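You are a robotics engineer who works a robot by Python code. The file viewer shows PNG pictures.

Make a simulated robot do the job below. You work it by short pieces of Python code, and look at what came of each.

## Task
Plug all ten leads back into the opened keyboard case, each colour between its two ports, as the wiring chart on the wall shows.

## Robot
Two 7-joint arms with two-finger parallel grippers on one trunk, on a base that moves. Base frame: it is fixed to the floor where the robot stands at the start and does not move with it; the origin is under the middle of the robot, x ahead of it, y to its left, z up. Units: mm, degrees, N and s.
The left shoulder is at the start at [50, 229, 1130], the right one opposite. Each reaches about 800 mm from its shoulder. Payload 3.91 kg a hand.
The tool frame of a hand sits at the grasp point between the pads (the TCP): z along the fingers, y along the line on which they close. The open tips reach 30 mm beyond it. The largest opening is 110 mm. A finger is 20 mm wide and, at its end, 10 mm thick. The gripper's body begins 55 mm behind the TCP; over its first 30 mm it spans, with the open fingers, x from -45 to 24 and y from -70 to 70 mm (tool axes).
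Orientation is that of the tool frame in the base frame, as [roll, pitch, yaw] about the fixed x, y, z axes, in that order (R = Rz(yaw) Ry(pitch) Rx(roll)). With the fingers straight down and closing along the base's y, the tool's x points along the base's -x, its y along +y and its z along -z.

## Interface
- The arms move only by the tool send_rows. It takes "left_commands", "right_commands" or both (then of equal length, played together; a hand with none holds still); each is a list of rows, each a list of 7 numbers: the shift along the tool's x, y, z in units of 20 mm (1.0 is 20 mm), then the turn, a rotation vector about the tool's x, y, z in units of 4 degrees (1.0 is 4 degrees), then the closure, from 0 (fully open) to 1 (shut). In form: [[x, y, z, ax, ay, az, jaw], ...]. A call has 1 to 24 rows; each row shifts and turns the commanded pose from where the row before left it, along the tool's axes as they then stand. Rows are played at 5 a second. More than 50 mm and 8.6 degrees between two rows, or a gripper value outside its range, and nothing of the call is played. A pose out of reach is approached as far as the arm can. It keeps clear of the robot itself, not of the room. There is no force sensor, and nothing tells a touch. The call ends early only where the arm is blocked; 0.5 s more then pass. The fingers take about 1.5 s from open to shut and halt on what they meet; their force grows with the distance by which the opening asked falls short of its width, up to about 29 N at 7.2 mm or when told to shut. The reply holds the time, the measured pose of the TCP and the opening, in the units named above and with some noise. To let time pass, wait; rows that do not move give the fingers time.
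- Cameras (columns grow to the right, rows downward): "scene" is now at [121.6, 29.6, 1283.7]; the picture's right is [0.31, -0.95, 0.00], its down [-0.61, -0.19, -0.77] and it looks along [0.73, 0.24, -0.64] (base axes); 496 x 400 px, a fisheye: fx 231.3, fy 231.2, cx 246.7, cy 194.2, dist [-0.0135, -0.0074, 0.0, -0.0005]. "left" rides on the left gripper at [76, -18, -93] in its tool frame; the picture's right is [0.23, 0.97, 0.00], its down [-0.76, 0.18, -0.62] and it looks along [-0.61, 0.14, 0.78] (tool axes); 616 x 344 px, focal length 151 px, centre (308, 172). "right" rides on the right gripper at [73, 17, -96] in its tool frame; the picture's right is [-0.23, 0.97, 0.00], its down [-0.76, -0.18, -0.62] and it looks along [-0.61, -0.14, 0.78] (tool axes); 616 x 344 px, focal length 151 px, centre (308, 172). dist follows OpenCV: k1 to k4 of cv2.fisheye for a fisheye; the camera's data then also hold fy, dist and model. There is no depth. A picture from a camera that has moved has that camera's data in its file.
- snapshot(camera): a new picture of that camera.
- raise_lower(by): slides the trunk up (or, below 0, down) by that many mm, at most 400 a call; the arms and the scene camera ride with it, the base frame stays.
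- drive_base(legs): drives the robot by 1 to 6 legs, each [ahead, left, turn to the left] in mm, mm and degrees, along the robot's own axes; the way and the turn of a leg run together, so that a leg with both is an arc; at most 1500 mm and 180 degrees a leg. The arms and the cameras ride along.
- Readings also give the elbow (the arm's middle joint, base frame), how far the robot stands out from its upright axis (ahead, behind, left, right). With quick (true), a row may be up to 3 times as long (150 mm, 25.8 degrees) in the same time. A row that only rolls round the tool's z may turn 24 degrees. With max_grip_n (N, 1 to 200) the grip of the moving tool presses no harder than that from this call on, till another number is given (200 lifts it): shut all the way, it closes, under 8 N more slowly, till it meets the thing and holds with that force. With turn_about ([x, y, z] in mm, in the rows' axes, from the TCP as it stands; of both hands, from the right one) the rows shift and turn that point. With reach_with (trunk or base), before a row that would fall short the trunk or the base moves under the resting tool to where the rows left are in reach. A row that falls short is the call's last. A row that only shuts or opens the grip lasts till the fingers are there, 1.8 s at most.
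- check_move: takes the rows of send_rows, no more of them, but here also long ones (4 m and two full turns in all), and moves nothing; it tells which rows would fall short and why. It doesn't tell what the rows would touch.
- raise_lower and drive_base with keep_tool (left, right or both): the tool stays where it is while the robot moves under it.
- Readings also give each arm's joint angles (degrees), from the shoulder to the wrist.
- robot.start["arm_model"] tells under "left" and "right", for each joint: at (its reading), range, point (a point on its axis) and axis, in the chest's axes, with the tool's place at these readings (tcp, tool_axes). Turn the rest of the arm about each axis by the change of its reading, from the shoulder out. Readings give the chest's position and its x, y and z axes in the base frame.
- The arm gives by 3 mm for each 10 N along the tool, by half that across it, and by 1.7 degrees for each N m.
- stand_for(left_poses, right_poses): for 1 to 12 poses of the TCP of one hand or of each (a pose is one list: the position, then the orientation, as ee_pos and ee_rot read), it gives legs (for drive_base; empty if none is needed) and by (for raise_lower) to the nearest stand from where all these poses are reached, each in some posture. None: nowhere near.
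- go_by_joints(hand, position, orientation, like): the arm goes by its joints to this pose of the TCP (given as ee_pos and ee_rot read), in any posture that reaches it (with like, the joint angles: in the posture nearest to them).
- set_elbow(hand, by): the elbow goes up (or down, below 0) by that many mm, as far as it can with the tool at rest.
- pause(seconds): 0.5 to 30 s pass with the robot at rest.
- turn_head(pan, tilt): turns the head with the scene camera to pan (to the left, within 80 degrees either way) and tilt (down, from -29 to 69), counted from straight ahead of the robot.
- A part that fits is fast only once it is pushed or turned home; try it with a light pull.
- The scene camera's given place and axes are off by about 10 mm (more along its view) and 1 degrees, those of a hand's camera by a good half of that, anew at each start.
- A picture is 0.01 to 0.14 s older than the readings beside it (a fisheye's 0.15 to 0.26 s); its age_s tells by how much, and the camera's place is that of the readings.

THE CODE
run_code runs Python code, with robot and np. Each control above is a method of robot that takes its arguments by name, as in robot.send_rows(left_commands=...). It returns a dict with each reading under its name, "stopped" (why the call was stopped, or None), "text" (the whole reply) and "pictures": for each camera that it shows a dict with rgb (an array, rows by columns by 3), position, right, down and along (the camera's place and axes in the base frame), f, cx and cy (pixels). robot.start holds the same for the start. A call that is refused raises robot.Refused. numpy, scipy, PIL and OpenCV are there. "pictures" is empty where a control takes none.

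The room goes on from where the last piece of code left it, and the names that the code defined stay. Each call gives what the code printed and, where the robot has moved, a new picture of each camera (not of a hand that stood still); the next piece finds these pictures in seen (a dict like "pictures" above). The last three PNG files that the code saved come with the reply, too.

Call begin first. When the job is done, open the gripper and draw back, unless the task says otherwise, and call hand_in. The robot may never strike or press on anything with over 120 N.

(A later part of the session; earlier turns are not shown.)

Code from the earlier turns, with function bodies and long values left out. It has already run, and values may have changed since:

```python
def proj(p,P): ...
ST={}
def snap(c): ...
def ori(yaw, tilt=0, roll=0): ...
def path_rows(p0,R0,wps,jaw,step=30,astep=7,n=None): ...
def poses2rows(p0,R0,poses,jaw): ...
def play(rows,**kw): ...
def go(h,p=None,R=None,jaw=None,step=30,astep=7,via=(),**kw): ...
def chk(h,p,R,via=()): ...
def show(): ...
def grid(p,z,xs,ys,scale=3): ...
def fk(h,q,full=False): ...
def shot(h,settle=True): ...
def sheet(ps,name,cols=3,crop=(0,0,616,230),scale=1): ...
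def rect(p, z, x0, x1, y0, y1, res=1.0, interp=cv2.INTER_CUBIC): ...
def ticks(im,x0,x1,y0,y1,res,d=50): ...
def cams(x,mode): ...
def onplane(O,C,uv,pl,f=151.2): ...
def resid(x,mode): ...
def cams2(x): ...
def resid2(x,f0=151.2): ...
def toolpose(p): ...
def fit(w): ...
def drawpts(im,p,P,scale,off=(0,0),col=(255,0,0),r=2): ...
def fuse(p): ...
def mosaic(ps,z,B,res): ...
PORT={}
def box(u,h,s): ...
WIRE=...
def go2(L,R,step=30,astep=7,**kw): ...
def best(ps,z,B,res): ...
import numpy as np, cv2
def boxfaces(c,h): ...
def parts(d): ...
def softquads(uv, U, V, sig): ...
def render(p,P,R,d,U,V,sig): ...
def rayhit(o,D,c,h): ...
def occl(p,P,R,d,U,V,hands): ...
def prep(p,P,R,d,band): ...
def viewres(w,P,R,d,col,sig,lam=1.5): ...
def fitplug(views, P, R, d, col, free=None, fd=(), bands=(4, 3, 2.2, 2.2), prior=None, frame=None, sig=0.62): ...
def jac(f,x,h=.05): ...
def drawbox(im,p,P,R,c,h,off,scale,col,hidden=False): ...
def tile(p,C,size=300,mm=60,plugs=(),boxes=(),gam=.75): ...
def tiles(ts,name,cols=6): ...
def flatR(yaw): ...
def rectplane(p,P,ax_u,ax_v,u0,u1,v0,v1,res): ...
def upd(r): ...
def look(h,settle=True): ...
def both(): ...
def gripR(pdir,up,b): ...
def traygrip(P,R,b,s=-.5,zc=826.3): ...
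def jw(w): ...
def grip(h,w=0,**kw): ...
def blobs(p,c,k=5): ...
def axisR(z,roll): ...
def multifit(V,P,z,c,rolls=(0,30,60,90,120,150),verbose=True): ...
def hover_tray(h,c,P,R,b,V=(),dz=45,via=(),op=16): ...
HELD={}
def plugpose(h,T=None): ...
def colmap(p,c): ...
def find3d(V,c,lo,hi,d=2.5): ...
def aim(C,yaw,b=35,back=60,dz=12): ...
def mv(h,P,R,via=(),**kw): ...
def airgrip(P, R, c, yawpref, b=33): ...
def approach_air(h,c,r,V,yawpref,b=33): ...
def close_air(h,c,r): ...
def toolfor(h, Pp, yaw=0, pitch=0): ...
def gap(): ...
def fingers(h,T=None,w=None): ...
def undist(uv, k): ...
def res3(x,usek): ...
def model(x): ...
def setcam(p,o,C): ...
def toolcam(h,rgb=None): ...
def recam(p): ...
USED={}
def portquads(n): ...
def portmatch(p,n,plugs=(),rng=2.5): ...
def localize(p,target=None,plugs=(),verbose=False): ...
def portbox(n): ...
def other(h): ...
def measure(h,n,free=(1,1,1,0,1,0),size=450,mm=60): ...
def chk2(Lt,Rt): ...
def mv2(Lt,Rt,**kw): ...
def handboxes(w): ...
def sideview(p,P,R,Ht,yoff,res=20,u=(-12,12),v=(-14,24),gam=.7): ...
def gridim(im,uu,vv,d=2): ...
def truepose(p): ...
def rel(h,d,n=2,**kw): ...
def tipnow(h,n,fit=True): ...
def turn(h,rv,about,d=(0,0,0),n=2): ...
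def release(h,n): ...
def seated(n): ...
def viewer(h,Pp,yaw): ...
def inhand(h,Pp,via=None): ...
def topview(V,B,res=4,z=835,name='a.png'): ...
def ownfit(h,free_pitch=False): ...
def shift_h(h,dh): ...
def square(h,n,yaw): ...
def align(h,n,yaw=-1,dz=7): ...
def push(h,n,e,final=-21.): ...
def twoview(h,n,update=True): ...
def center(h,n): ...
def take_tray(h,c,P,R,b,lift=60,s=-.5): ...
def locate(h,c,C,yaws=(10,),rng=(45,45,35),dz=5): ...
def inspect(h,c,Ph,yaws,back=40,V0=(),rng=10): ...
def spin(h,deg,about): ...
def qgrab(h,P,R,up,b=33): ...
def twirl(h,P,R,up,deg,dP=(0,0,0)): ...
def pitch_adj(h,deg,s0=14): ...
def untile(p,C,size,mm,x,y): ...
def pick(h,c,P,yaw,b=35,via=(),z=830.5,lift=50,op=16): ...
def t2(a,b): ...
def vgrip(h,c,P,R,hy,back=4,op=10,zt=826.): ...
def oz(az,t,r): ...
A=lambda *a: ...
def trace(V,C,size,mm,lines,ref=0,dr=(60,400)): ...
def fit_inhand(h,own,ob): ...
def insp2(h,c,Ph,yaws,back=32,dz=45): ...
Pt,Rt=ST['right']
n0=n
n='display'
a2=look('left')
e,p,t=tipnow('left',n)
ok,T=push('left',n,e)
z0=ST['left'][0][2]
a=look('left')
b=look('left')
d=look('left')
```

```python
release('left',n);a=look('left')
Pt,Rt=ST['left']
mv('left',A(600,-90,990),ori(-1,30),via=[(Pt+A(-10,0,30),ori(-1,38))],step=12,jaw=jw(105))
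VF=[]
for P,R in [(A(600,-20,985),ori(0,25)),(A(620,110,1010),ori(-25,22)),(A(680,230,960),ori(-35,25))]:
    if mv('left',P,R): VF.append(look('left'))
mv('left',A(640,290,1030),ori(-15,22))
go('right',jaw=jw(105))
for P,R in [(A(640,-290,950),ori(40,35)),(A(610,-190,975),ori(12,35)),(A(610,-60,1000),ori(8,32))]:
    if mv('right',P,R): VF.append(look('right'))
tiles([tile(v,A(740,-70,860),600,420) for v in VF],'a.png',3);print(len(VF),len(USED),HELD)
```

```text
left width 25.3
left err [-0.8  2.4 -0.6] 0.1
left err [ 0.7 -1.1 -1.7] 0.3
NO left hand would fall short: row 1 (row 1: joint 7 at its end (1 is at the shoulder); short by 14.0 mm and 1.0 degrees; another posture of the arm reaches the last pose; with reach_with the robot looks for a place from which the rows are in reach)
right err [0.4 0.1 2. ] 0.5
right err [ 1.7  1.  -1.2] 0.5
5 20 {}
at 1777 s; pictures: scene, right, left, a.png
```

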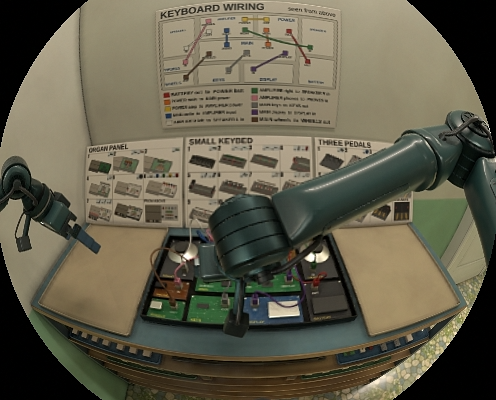

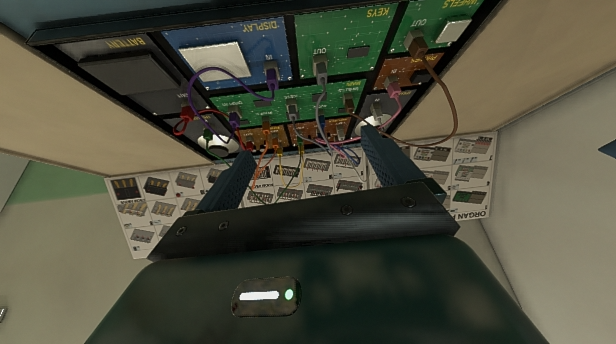

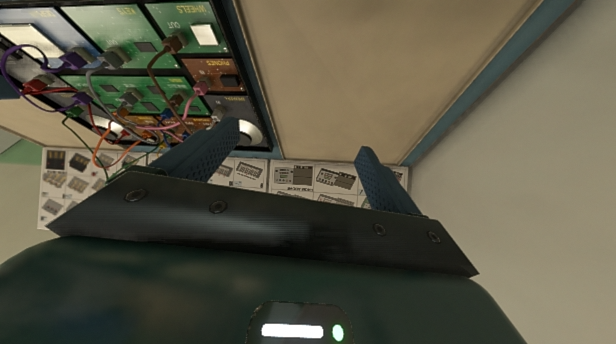

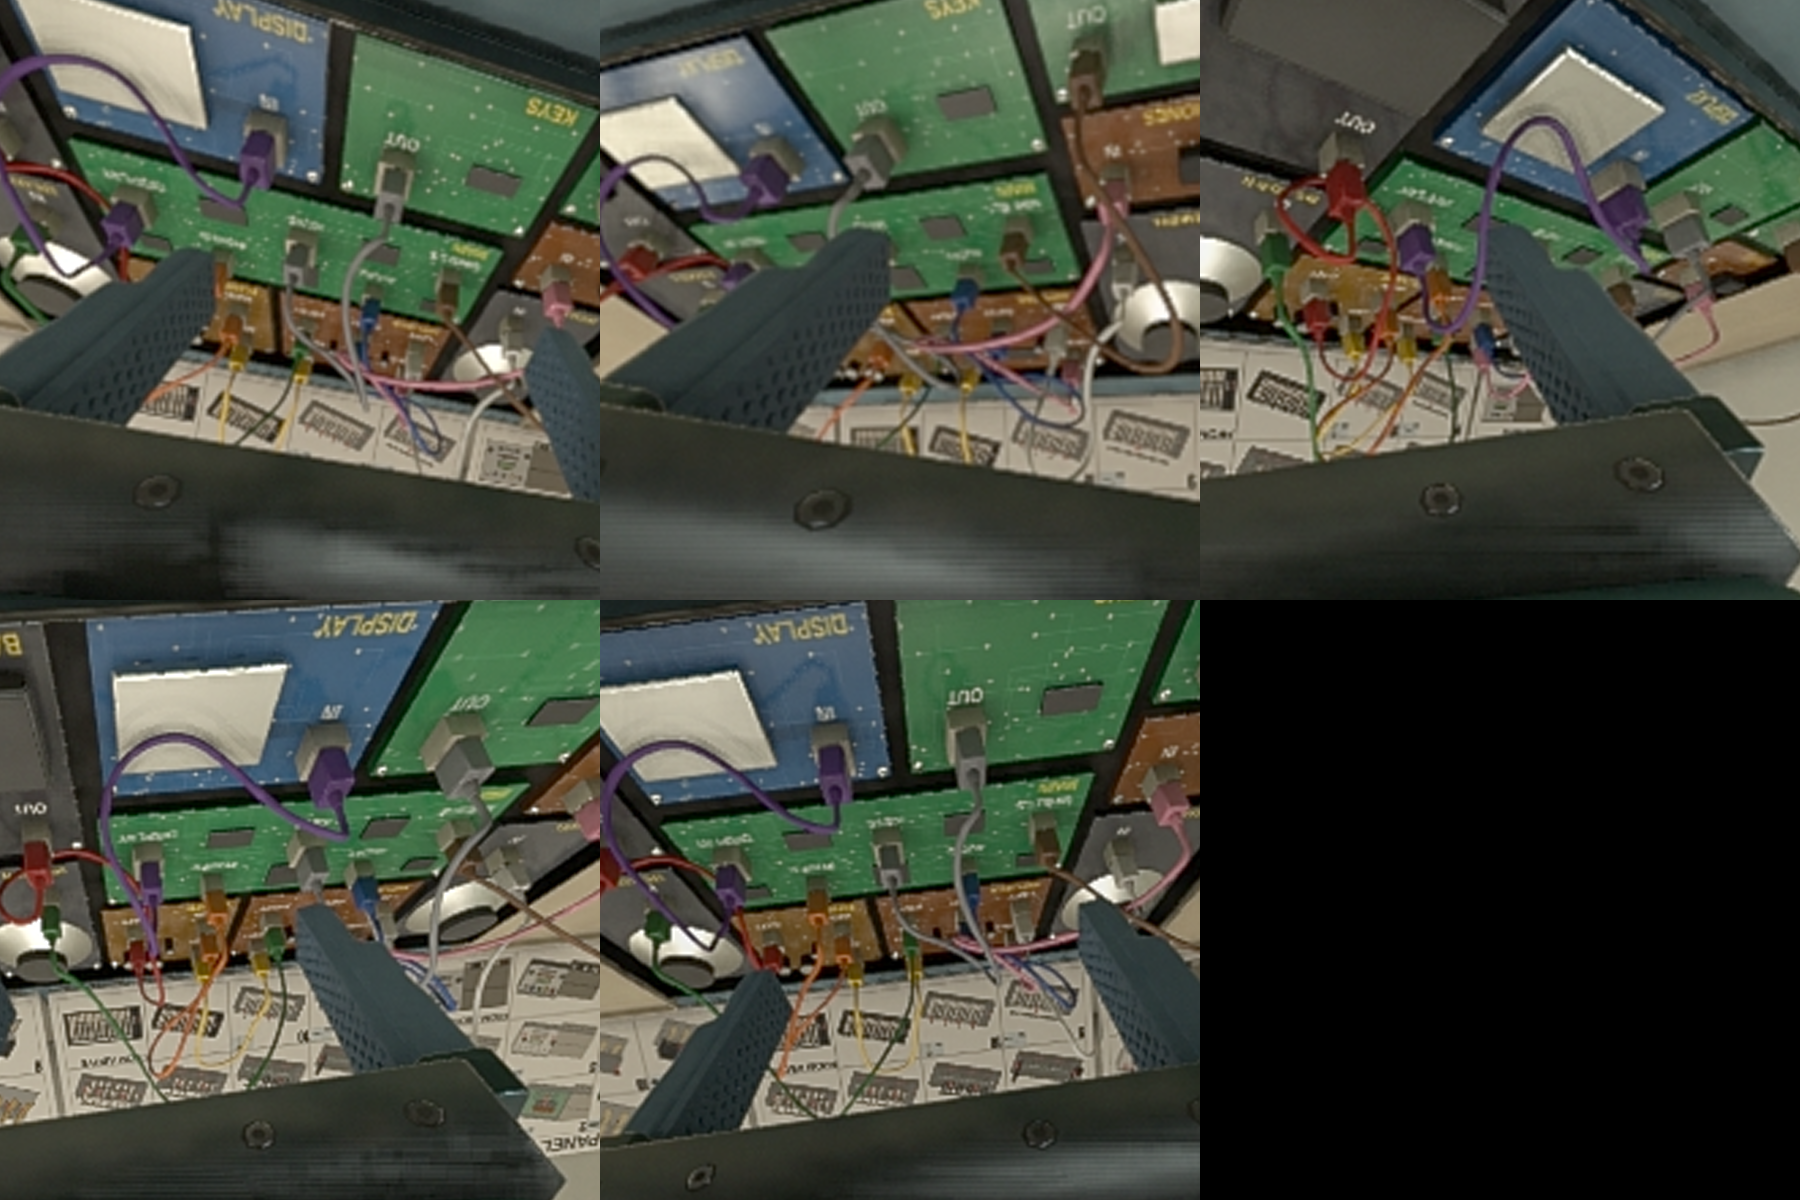

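```python
for P,R in [(A(690,-120,1050),ori(5,12)),(A(700,-290,990),ori(25,20))]:
    if mv('right',P,R): VF.append(look('right'))
mv('right',A(640,-400,1030),ori(0,20))
for P,R in [(A(720,190,990),ori(-28,22)),(A(700,20,1060),ori(-10,12))]:
    if mv('left',P,R,via=[(A(680,200,1060),ori(-15,18))]): VF.append(look('left'))
mv('left',A(640,290,1050),ori(-12,20))
def visible(p,X):
    uv=proj(p,X)[0]
    if not(12<uv[0]<604 and 12<uv[1]<332): return False
    d=(X-p['position']);L=np.linalg.norm(d);D=(d/L)[None]
    for (HP,HR,w) in p['hands']:
        for cc,hh in handboxes(w):
            if np.isfinite(rayhit(HR.T@(p['position']-HP),D@HR,cc,hh+4)).any(): return False
    return True
T=[]
for k in PORT:
    X=PORT[k]+[0,0,8];vs=sorted([p for p in VF if visible(p,X)],key=lambda p:np.linalg.norm(X-p['position']))[:2]
    for p in (vs+vs)[:2]:
        t=tile(p,X,225,55,plugs=[seated(k)]).copy();cv2.putText(t,k+' '+USED[k],(3,14),0,.45,(255,255,0),1);T.append(t)
tiles(T,'a.png',8)
```

```text
left err [ 1.2  0.4 -1.6] 0.3
left err [-2.3 -0.6  2.6] 0.3
at 1791 s; pictures: scene, right, left, a.png
```

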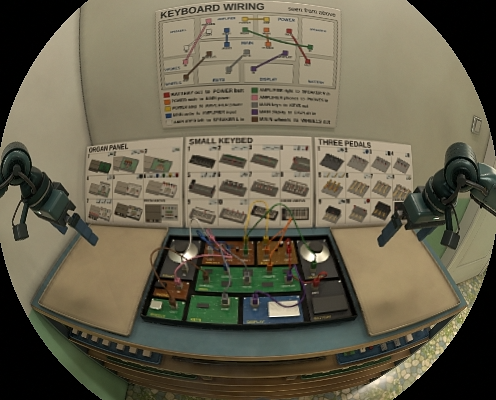

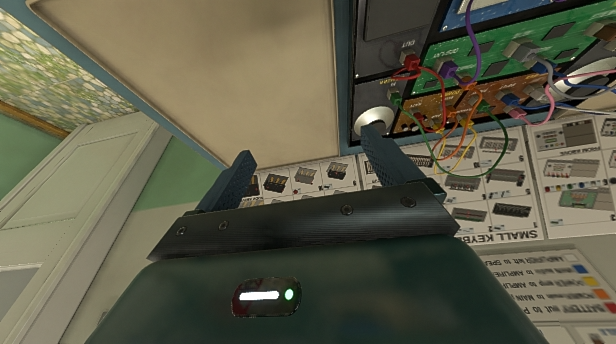

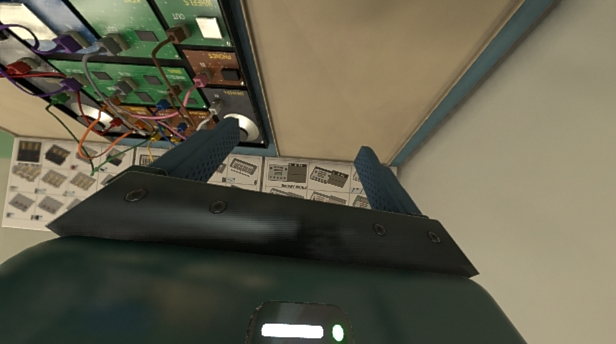

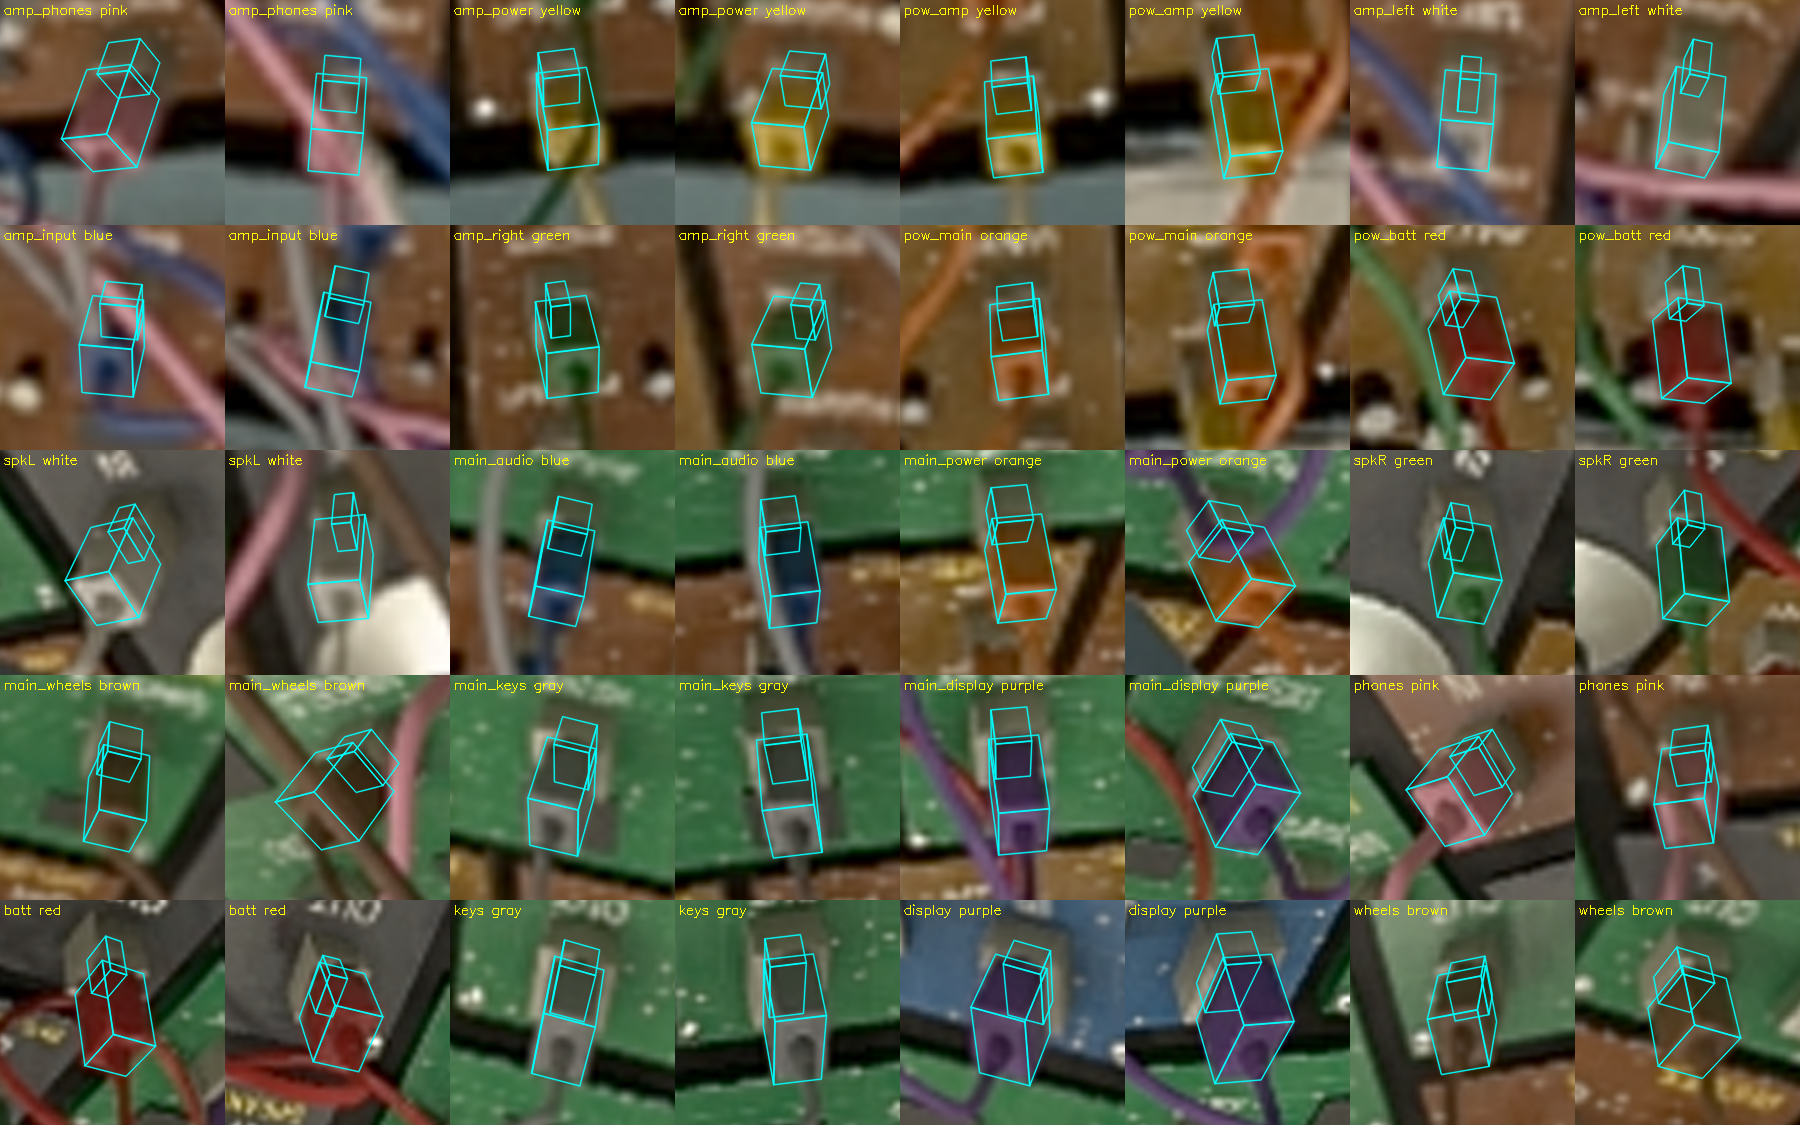

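```python
mv('right',A(600,-450,1080),ori(-5,15),jaw=jw(105));mv('left',A(610,330,1080),ori(-5,12),jaw=jw(105))
robot.pause(seconds=3)
F=[snap('scene') for i in range(6)]
im=np.mean([f['rgb'].astype(np.float32) for f in F],0)
ch=cv2.resize(im[0:135,148:348],None,fx=6,fy=6,interpolation=cv2.INTER_CUBIC)
cs=cv2.resize(im[195:330,135:365],(1200,704),interpolation=cv2.INTER_CUBIC)
out=np.clip(np.vstack([ch,cs]),0,255);out=(255*(out/255)**.75).astype(np.uint8)
from PIL import Image;Image.fromarray(out).save('a.png');show()
for c_,(a_,b_) in WIRE.items(): print(c_,a_,USED[a_],b_,USED[b_])
```

```text
right err [-1.9 -0.4 -1.1] 0.1
left err [ 2.1 -0.4  2.6] 0.1
left [ 612.1  329.6 1082.6] z [ 0.21 -0.02 -0.98] x [-0.97  0.09 -0.21] w 104.7 q [ 139.8   81.4 -117.7  109.8  -80.7   96.8 -157.2] elb [ 312.  454. 1172.]
right [ 598.3 -450.4 1079. ] z [ 0.26 -0.02 -0.97] x [-0.96  0.09 -0.26] w 104.8 q [ 120.2   82.1  -95.4  119.6  -84.5   98.2 -137.4] elb [ 320. -614. 1158.]
chest [ 215.9  -78.5 1129.4] t 1792.6
red pow_batt red batt red
orange pow_main orange main_power orange
yellow amp_power yellow pow_amp yellow
blue amp_input blue main_audio blue
white spkL white amp_left white
green amp_right green spkR green
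pink phones pink amp_phones pink
gray keys gray main_keys gray
purple display purple main_display purple
brown wheels brown main_wheels brown
at 1796 s; pictures: scene, right, left, a.png
```

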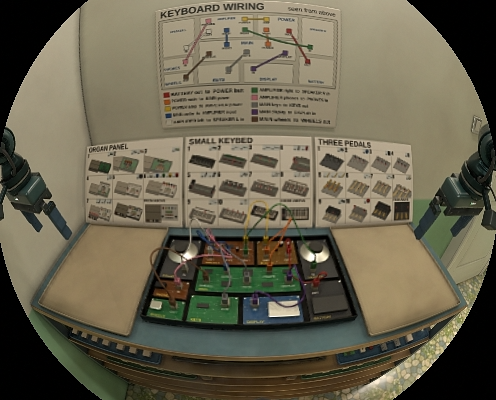

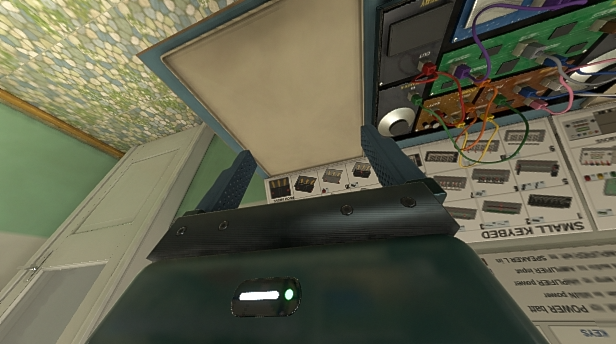

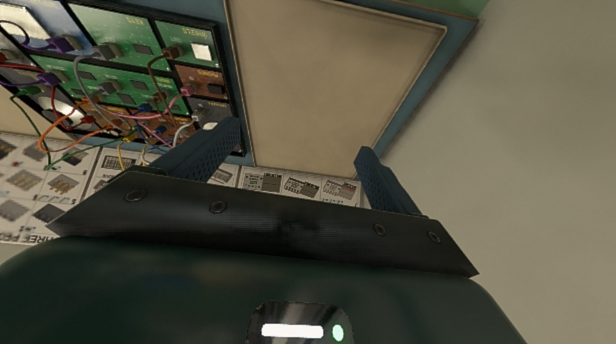

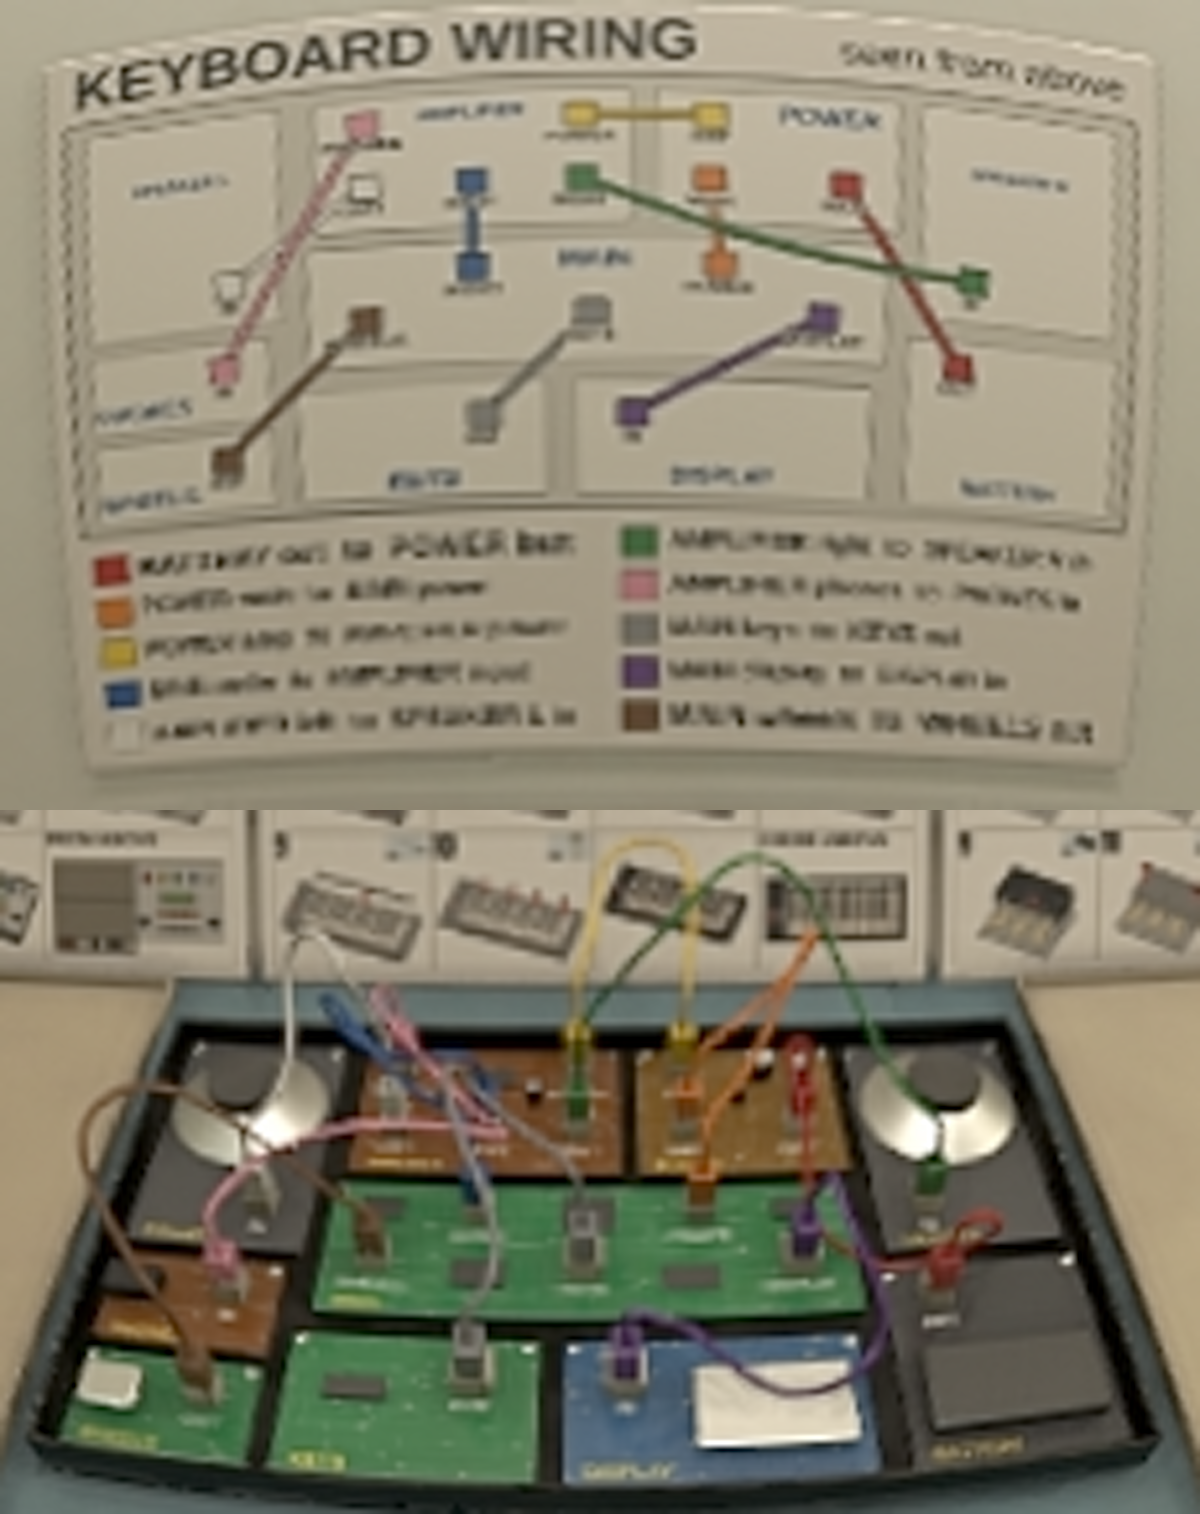

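Request:
hand_in()

```text
Handed in.
```

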